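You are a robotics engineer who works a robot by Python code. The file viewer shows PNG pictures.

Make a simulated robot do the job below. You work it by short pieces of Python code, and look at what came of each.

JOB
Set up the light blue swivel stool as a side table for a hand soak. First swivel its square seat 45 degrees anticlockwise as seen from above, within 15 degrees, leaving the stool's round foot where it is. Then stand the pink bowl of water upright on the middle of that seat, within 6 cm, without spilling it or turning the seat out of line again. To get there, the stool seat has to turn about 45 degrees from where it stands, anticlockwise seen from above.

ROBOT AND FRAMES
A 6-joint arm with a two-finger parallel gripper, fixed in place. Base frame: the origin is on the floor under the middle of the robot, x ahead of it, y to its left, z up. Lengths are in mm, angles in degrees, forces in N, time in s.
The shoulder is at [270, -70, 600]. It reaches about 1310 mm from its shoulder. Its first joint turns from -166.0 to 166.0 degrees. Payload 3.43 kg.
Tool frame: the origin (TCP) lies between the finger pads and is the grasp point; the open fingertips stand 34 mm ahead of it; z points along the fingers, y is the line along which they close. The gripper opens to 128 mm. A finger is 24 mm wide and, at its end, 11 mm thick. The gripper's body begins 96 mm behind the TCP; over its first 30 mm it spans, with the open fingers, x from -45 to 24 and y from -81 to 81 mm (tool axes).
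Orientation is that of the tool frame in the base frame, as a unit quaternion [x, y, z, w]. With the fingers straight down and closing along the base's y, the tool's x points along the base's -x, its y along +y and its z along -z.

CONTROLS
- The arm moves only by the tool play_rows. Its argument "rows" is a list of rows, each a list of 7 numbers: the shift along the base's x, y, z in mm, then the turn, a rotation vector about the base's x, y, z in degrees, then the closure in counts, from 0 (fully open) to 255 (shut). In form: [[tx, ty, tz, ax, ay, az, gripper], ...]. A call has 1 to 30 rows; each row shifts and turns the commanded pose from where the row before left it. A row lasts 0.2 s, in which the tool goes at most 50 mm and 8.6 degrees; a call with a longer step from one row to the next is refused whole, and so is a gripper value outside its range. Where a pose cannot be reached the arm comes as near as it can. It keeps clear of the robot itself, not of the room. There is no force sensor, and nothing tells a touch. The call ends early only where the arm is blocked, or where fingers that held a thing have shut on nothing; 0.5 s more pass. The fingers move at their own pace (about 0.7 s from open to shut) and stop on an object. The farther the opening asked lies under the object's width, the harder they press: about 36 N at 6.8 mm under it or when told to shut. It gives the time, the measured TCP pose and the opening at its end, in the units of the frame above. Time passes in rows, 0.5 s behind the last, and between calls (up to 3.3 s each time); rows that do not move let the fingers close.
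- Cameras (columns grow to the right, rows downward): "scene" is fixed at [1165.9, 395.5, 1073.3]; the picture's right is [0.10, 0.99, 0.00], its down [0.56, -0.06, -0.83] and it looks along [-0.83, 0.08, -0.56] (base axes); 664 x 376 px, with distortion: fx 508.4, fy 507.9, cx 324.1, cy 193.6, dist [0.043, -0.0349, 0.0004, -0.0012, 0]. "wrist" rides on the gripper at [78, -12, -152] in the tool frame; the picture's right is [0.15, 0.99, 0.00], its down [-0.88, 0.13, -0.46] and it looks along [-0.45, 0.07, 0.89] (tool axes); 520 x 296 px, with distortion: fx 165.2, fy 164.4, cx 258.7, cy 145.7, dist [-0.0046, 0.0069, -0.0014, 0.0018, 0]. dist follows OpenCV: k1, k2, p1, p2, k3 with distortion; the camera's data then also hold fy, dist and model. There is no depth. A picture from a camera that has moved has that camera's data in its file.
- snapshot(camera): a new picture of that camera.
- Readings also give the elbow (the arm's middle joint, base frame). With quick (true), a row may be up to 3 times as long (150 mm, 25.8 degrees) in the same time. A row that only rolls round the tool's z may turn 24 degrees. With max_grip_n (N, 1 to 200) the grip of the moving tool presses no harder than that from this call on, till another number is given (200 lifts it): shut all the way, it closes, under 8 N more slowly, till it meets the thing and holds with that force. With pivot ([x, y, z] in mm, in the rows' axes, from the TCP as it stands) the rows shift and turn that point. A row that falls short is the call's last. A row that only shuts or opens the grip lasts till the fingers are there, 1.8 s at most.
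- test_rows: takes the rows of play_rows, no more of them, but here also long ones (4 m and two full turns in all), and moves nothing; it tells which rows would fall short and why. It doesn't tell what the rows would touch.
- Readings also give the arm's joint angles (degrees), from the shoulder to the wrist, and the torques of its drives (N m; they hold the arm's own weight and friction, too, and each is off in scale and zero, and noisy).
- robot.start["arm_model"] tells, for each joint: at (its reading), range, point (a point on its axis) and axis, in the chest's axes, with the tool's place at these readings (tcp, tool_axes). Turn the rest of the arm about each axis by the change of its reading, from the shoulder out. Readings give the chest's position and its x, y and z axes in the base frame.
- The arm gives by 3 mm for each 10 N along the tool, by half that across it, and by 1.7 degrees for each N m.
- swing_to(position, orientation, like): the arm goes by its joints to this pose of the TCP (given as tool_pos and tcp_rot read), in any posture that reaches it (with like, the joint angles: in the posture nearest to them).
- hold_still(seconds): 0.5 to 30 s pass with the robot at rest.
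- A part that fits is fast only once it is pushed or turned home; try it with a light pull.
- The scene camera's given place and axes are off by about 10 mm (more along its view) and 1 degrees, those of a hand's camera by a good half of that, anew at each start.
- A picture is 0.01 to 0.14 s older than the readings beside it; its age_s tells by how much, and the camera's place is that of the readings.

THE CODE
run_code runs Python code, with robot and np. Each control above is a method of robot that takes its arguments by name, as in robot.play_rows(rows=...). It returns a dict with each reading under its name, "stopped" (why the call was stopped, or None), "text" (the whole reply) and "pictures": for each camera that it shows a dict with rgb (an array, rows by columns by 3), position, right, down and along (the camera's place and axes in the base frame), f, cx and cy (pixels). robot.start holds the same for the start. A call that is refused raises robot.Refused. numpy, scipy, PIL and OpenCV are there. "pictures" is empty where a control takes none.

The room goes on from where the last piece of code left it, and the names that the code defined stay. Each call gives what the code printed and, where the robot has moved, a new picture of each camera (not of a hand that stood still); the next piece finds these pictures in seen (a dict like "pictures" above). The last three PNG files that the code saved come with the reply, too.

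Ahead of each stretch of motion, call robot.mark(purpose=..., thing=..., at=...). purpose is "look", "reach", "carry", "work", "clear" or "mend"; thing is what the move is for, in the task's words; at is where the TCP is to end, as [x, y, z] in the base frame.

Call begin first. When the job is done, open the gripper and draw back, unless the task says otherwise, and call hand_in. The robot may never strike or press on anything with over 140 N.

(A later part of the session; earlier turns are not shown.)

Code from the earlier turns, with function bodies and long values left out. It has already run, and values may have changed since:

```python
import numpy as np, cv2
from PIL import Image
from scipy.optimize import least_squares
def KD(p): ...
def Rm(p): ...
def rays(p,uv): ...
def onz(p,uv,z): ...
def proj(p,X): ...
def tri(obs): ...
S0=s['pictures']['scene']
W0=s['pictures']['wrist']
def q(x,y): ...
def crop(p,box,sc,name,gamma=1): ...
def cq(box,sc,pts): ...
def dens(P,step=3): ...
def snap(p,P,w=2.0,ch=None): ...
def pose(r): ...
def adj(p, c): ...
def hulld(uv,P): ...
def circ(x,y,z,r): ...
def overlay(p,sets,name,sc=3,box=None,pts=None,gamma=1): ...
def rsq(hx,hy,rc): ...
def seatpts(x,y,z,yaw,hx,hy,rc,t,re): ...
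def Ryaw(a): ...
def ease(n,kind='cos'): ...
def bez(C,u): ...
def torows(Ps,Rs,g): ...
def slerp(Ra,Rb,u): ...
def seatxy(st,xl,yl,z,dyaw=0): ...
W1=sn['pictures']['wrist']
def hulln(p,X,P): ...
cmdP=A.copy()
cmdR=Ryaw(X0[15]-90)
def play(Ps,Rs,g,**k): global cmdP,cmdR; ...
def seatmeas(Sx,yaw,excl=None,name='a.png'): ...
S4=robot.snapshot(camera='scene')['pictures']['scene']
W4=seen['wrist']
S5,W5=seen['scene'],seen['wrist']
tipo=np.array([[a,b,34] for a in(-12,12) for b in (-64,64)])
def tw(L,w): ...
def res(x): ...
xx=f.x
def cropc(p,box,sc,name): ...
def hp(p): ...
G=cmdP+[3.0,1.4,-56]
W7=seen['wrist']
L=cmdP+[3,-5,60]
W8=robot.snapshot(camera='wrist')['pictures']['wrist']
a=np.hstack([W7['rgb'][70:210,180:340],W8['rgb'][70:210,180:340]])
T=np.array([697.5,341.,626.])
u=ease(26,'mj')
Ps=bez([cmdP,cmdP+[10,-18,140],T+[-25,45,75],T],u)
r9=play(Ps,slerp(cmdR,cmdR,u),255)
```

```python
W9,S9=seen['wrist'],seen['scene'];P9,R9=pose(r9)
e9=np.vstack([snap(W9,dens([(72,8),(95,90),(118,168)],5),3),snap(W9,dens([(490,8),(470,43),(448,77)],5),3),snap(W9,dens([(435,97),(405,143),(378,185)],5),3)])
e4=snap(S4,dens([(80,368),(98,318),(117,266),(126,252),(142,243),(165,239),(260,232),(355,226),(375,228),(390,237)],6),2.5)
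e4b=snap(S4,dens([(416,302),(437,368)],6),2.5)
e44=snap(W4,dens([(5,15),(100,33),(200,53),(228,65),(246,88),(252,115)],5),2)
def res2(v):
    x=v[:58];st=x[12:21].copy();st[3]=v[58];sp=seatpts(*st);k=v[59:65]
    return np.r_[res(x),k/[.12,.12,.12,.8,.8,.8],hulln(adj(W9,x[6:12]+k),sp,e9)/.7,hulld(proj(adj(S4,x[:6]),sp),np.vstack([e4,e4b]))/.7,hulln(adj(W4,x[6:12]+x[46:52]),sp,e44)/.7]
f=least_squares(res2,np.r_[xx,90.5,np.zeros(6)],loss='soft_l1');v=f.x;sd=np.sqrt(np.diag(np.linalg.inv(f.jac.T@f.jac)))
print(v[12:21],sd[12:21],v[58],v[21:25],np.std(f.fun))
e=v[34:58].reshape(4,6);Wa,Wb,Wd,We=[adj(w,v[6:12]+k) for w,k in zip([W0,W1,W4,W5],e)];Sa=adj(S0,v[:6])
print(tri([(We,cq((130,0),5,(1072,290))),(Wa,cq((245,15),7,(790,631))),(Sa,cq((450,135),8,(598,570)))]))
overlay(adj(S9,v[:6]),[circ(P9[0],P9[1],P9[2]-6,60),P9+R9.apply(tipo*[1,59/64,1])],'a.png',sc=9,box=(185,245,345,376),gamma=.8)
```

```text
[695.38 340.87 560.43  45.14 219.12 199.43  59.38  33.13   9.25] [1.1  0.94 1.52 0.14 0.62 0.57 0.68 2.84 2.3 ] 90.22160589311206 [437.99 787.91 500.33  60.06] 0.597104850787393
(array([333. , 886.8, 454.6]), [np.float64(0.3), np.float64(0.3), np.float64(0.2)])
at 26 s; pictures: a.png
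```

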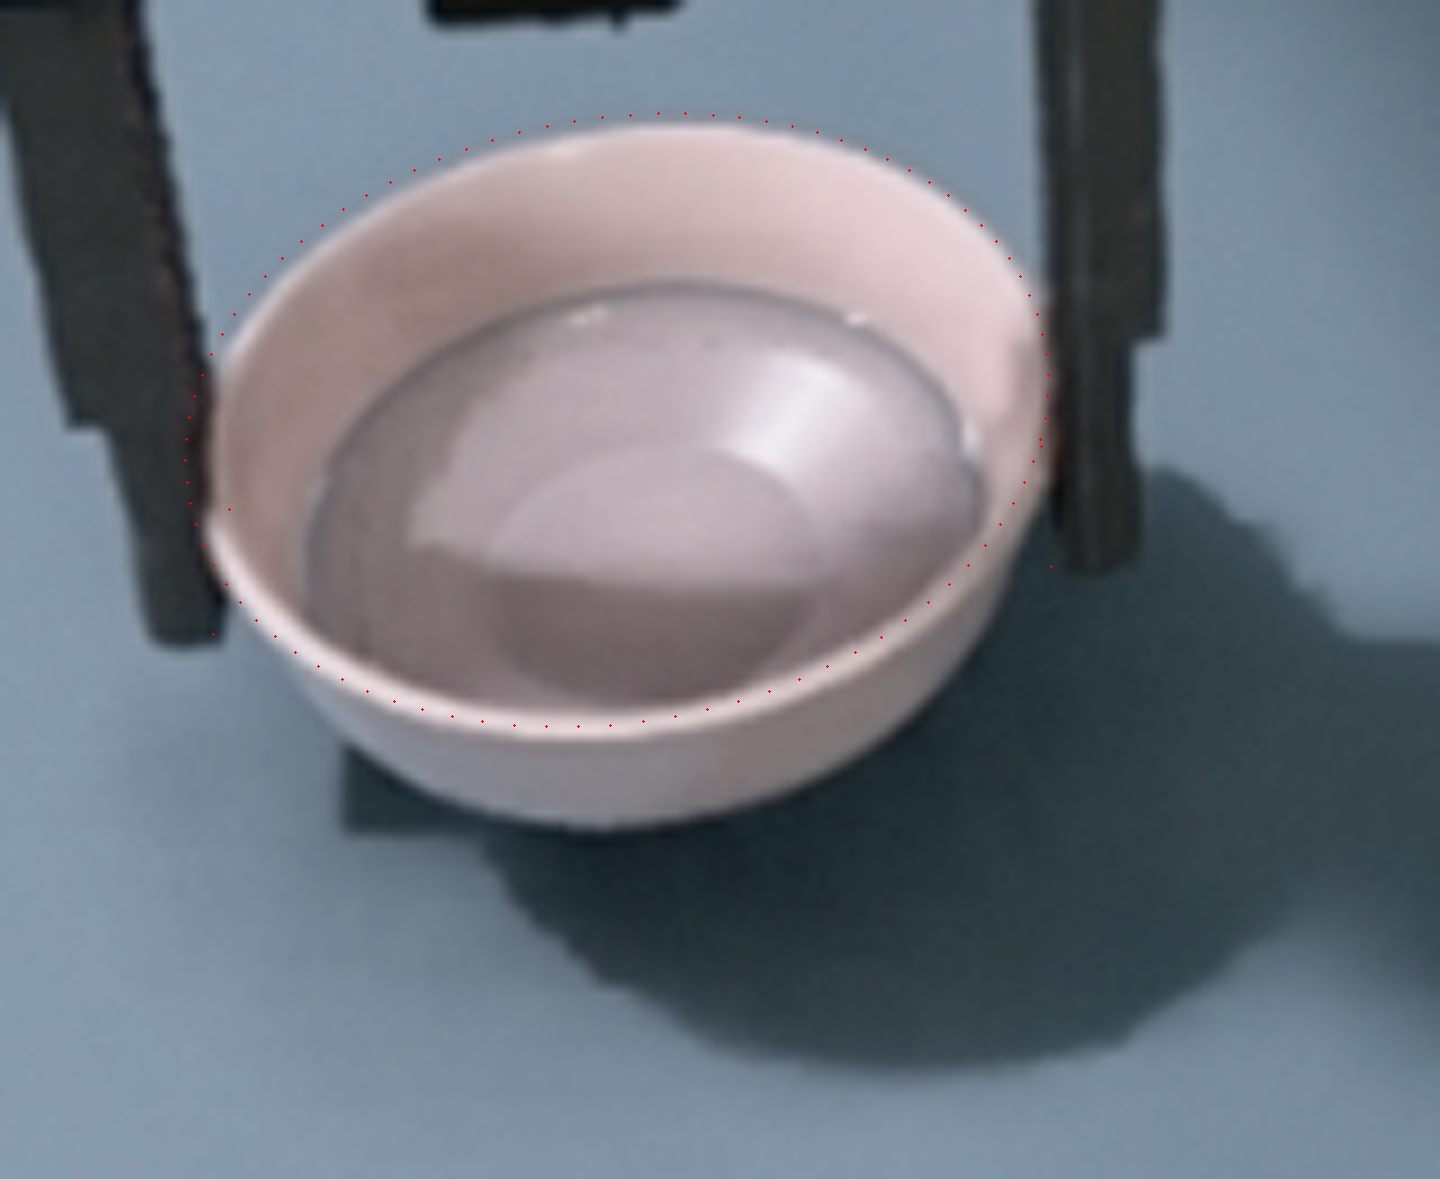

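```python
D=np.array([697.5,341.,608.3]);u=ease(7)
robot.mark(purpose="carry",thing="pink bowl of water",at=D.tolist())
r10=play(bez([cmdP,D],u),slerp(cmdR,cmdR,u),255)
S10=robot.snapshot(camera='scene')['pictures']['scene'];W10=robot.snapshot(camera='wrist')['pictures']['wrist'];P10,R10=pose(r10)
overlay(adj(S10,v[:6]),[circ(P10[0],P10[1],P10[2]-6,60),P10+R10.apply(tipo*[1,59/64,1])],'a.png',sc=9,box=(185,245,345,376),gamma=.8)
```

```text
None cmd [697.5 341.  608.3] pos [697.2, 338.9, 610.9] [-0.002, 1.0, -0.001, 0.001] open 116.7 tq [1.52, -30.73, -2.77, -14.27, 0.08, 0.02, 0.11] t 27.9
at 28 s; pictures: scene, wrist, a.png
```

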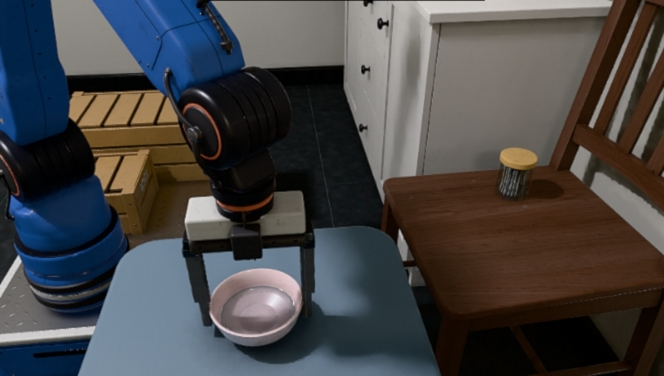

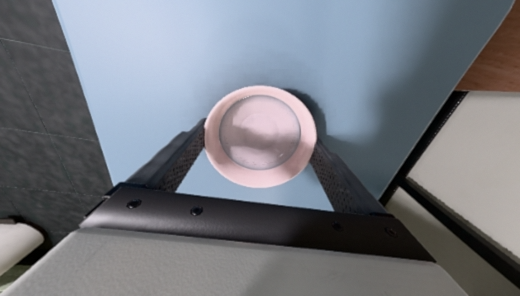

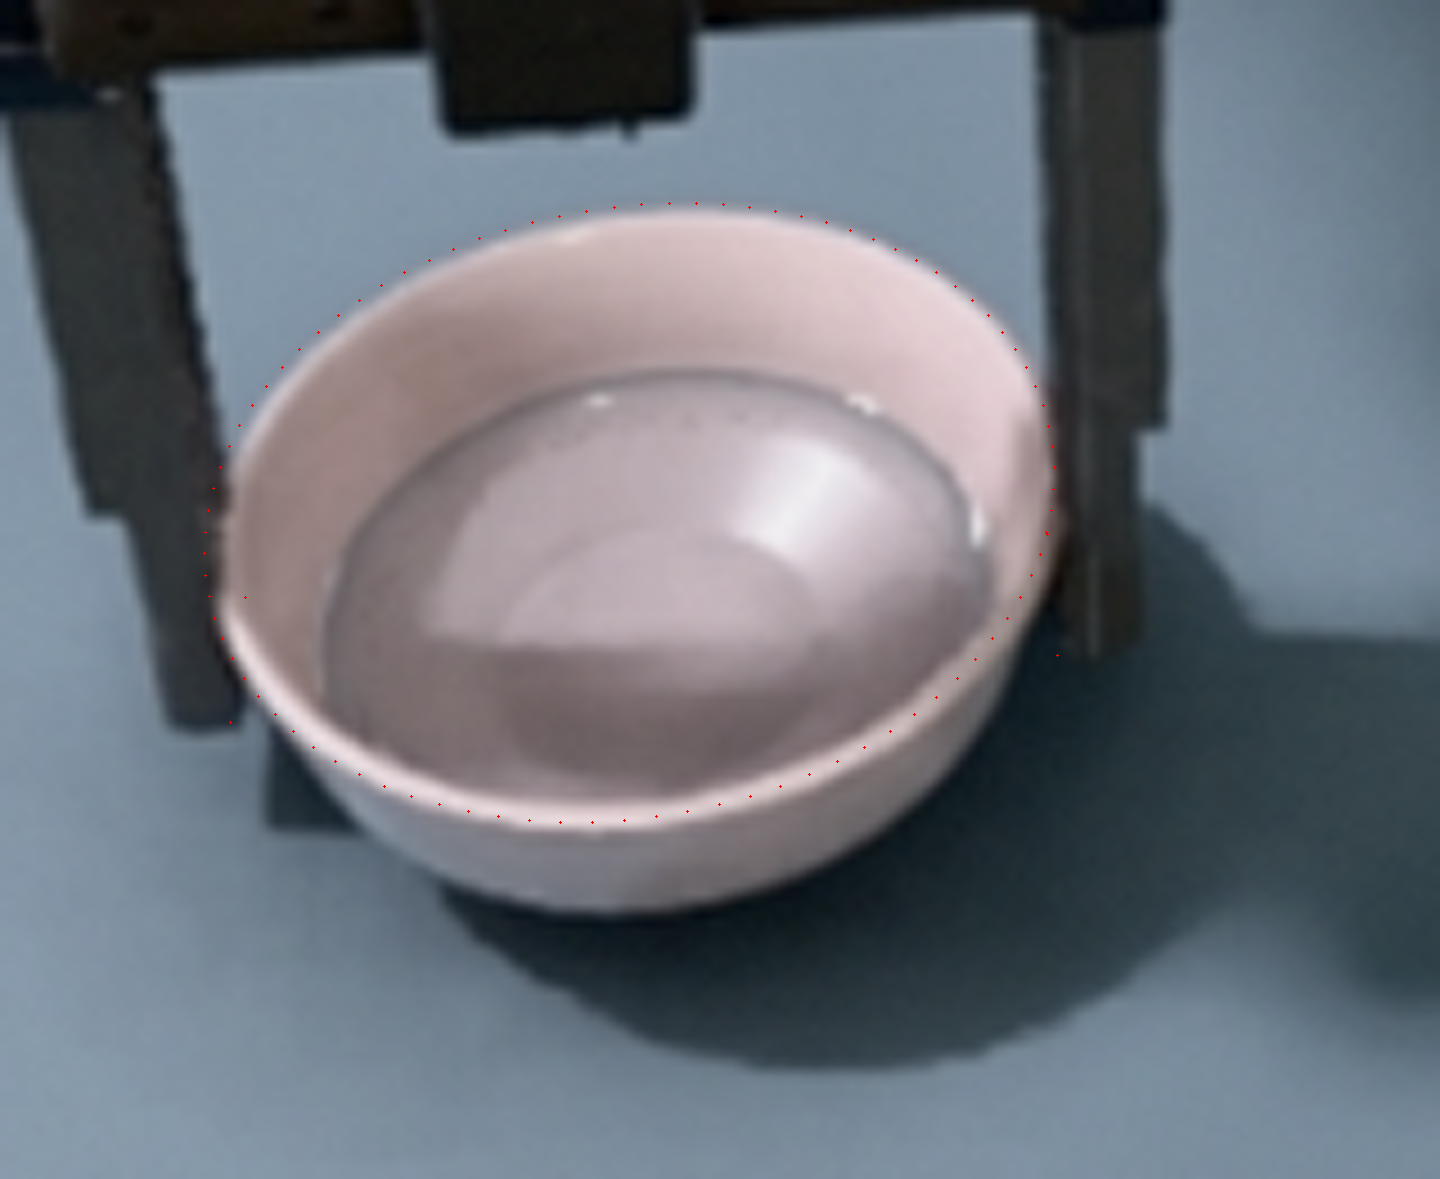

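```python
D2=cmdP+[0,0,-2.7];u=ease(2)
robot.mark(purpose="carry",thing="pink bowl of water",at=D2.tolist())
r11=play(bez([cmdP,D2],u),slerp(cmdR,cmdR,u),255)
```

```text
None cmd [697.5 341.  605.6] pos [697.7, 338.7, 610.8] [-0.002, 1.0, 0.001, -0.001] open 116.7 tq [2.25, -25.76, -2.85, -11.4, -0.34, -0.38, -0.01] t 28.5
at 29 s; pictures: scene, wrist
```

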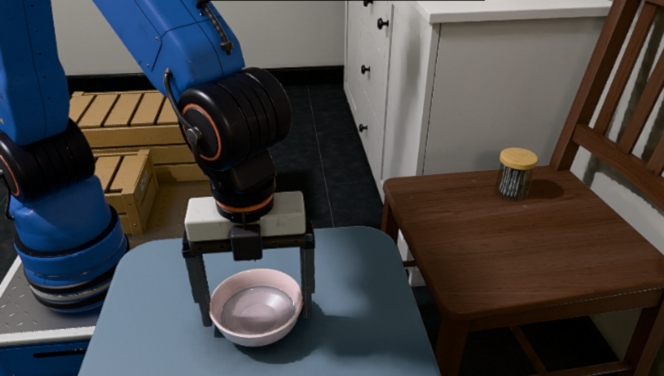

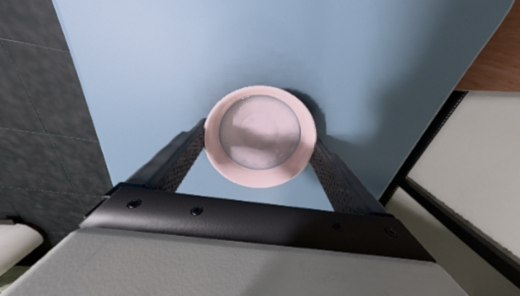

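```python
U=cmdP+[0,0,175]
robot.mark(purpose="clear",thing="pink bowl of water",at=U.tolist())
r12=play([cmdP,cmdP],[cmdR,cmdR],0)
assert r12['opening']>126
u=ease(9)
r13=play(bez([cmdP,U],u),slerp(cmdR,cmdR,u),0)
SF=robot.snapshot(camera='scene')['pictures']['scene'];WF=robot.snapshot(camera='wrist')['pictures']['wrist']
print(seatmeas(S0,45),seatmeas(SF,90))
overlay(adj(SF,v[:6]),[circ(v[12],v[13],606,60),circ(v[12],v[13],584,48.1)],'a.png',sc=8,box=(185,245,345,376),gamma=.8)
```

```text
None cmd [697.5 341.  605.6] pos [698.0, 339.9, 607.0] [-0.002, 1.0, 0.001, -0.002] open 127.9 tq [1.4, -30.64, -3.16, -13.68, -0.08, 0.08, -0.04] t 29.4
None cmd [697.5 341.  780.6] pos [695.6, 340.4, 784.9] [-0.002, 1.0, 0.001, -0.002] open 127.9 tq [1.28, -26.53, -2.66, -15.07, -0.1, 0.17, -0.15] t 32.3
(array([695.74, 339.46,  45.22]), np.float64(0.4088966446858855)) (array([696.71, 339.21,  90.71]), np.float64(0.38439188479459574))
at 32 s; pictures: scene, wrist, a.png
```

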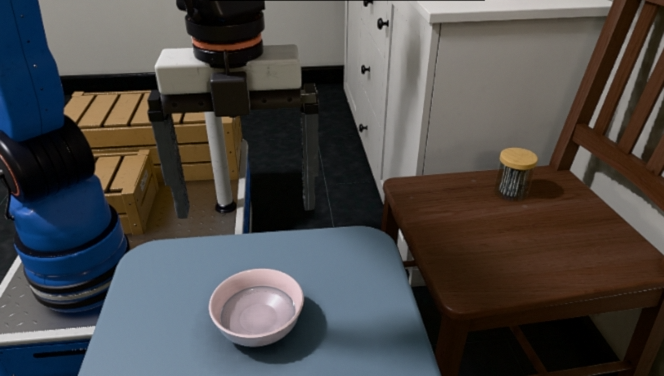

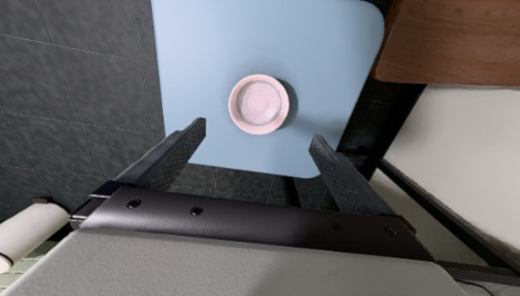

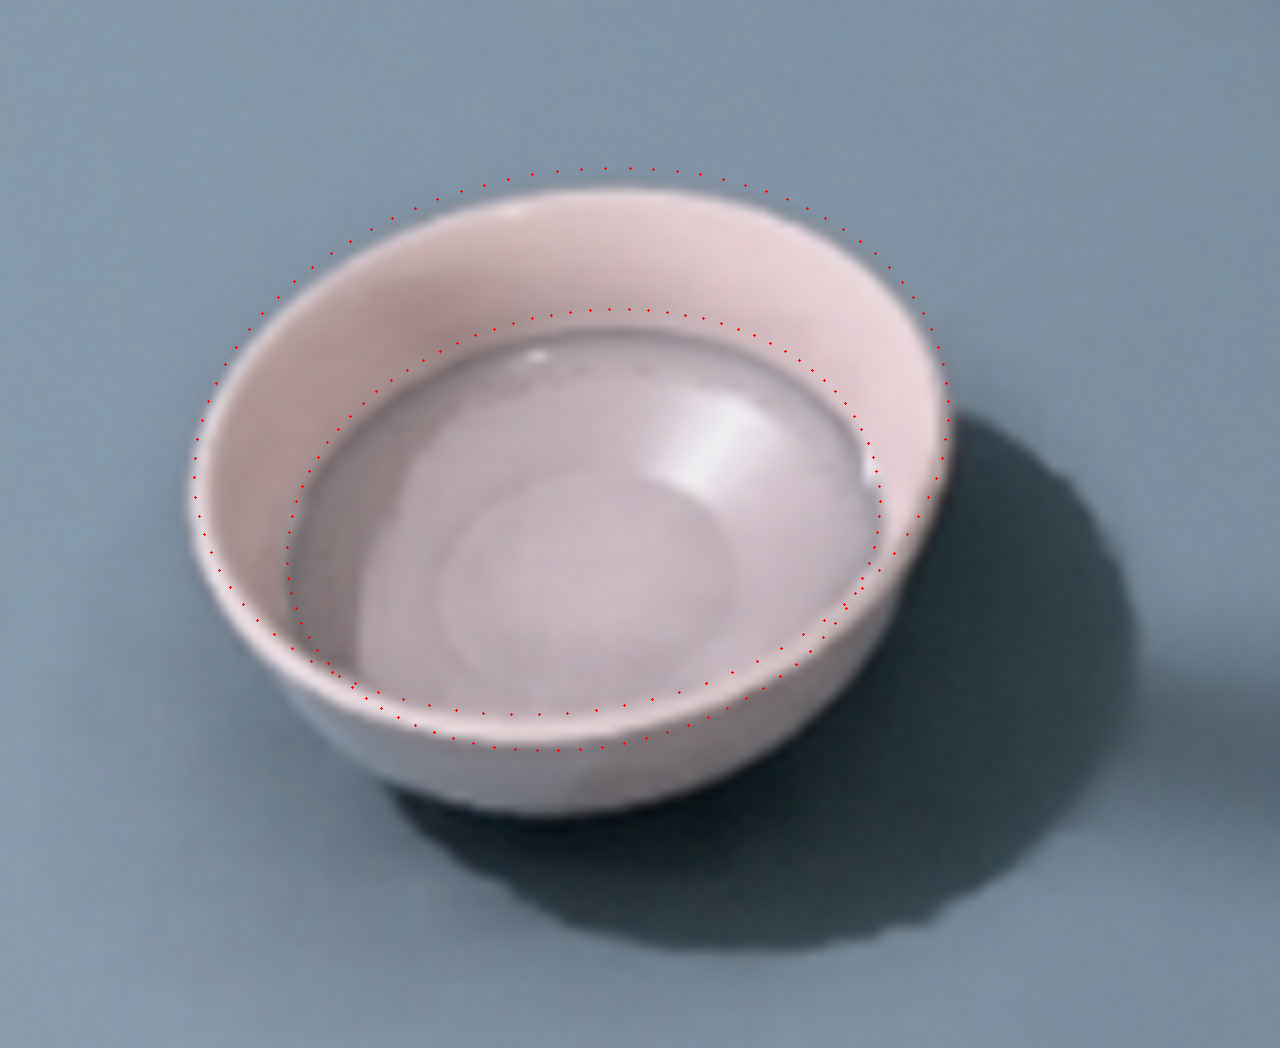

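Request:
hand_in()

```text
Handed in.
```

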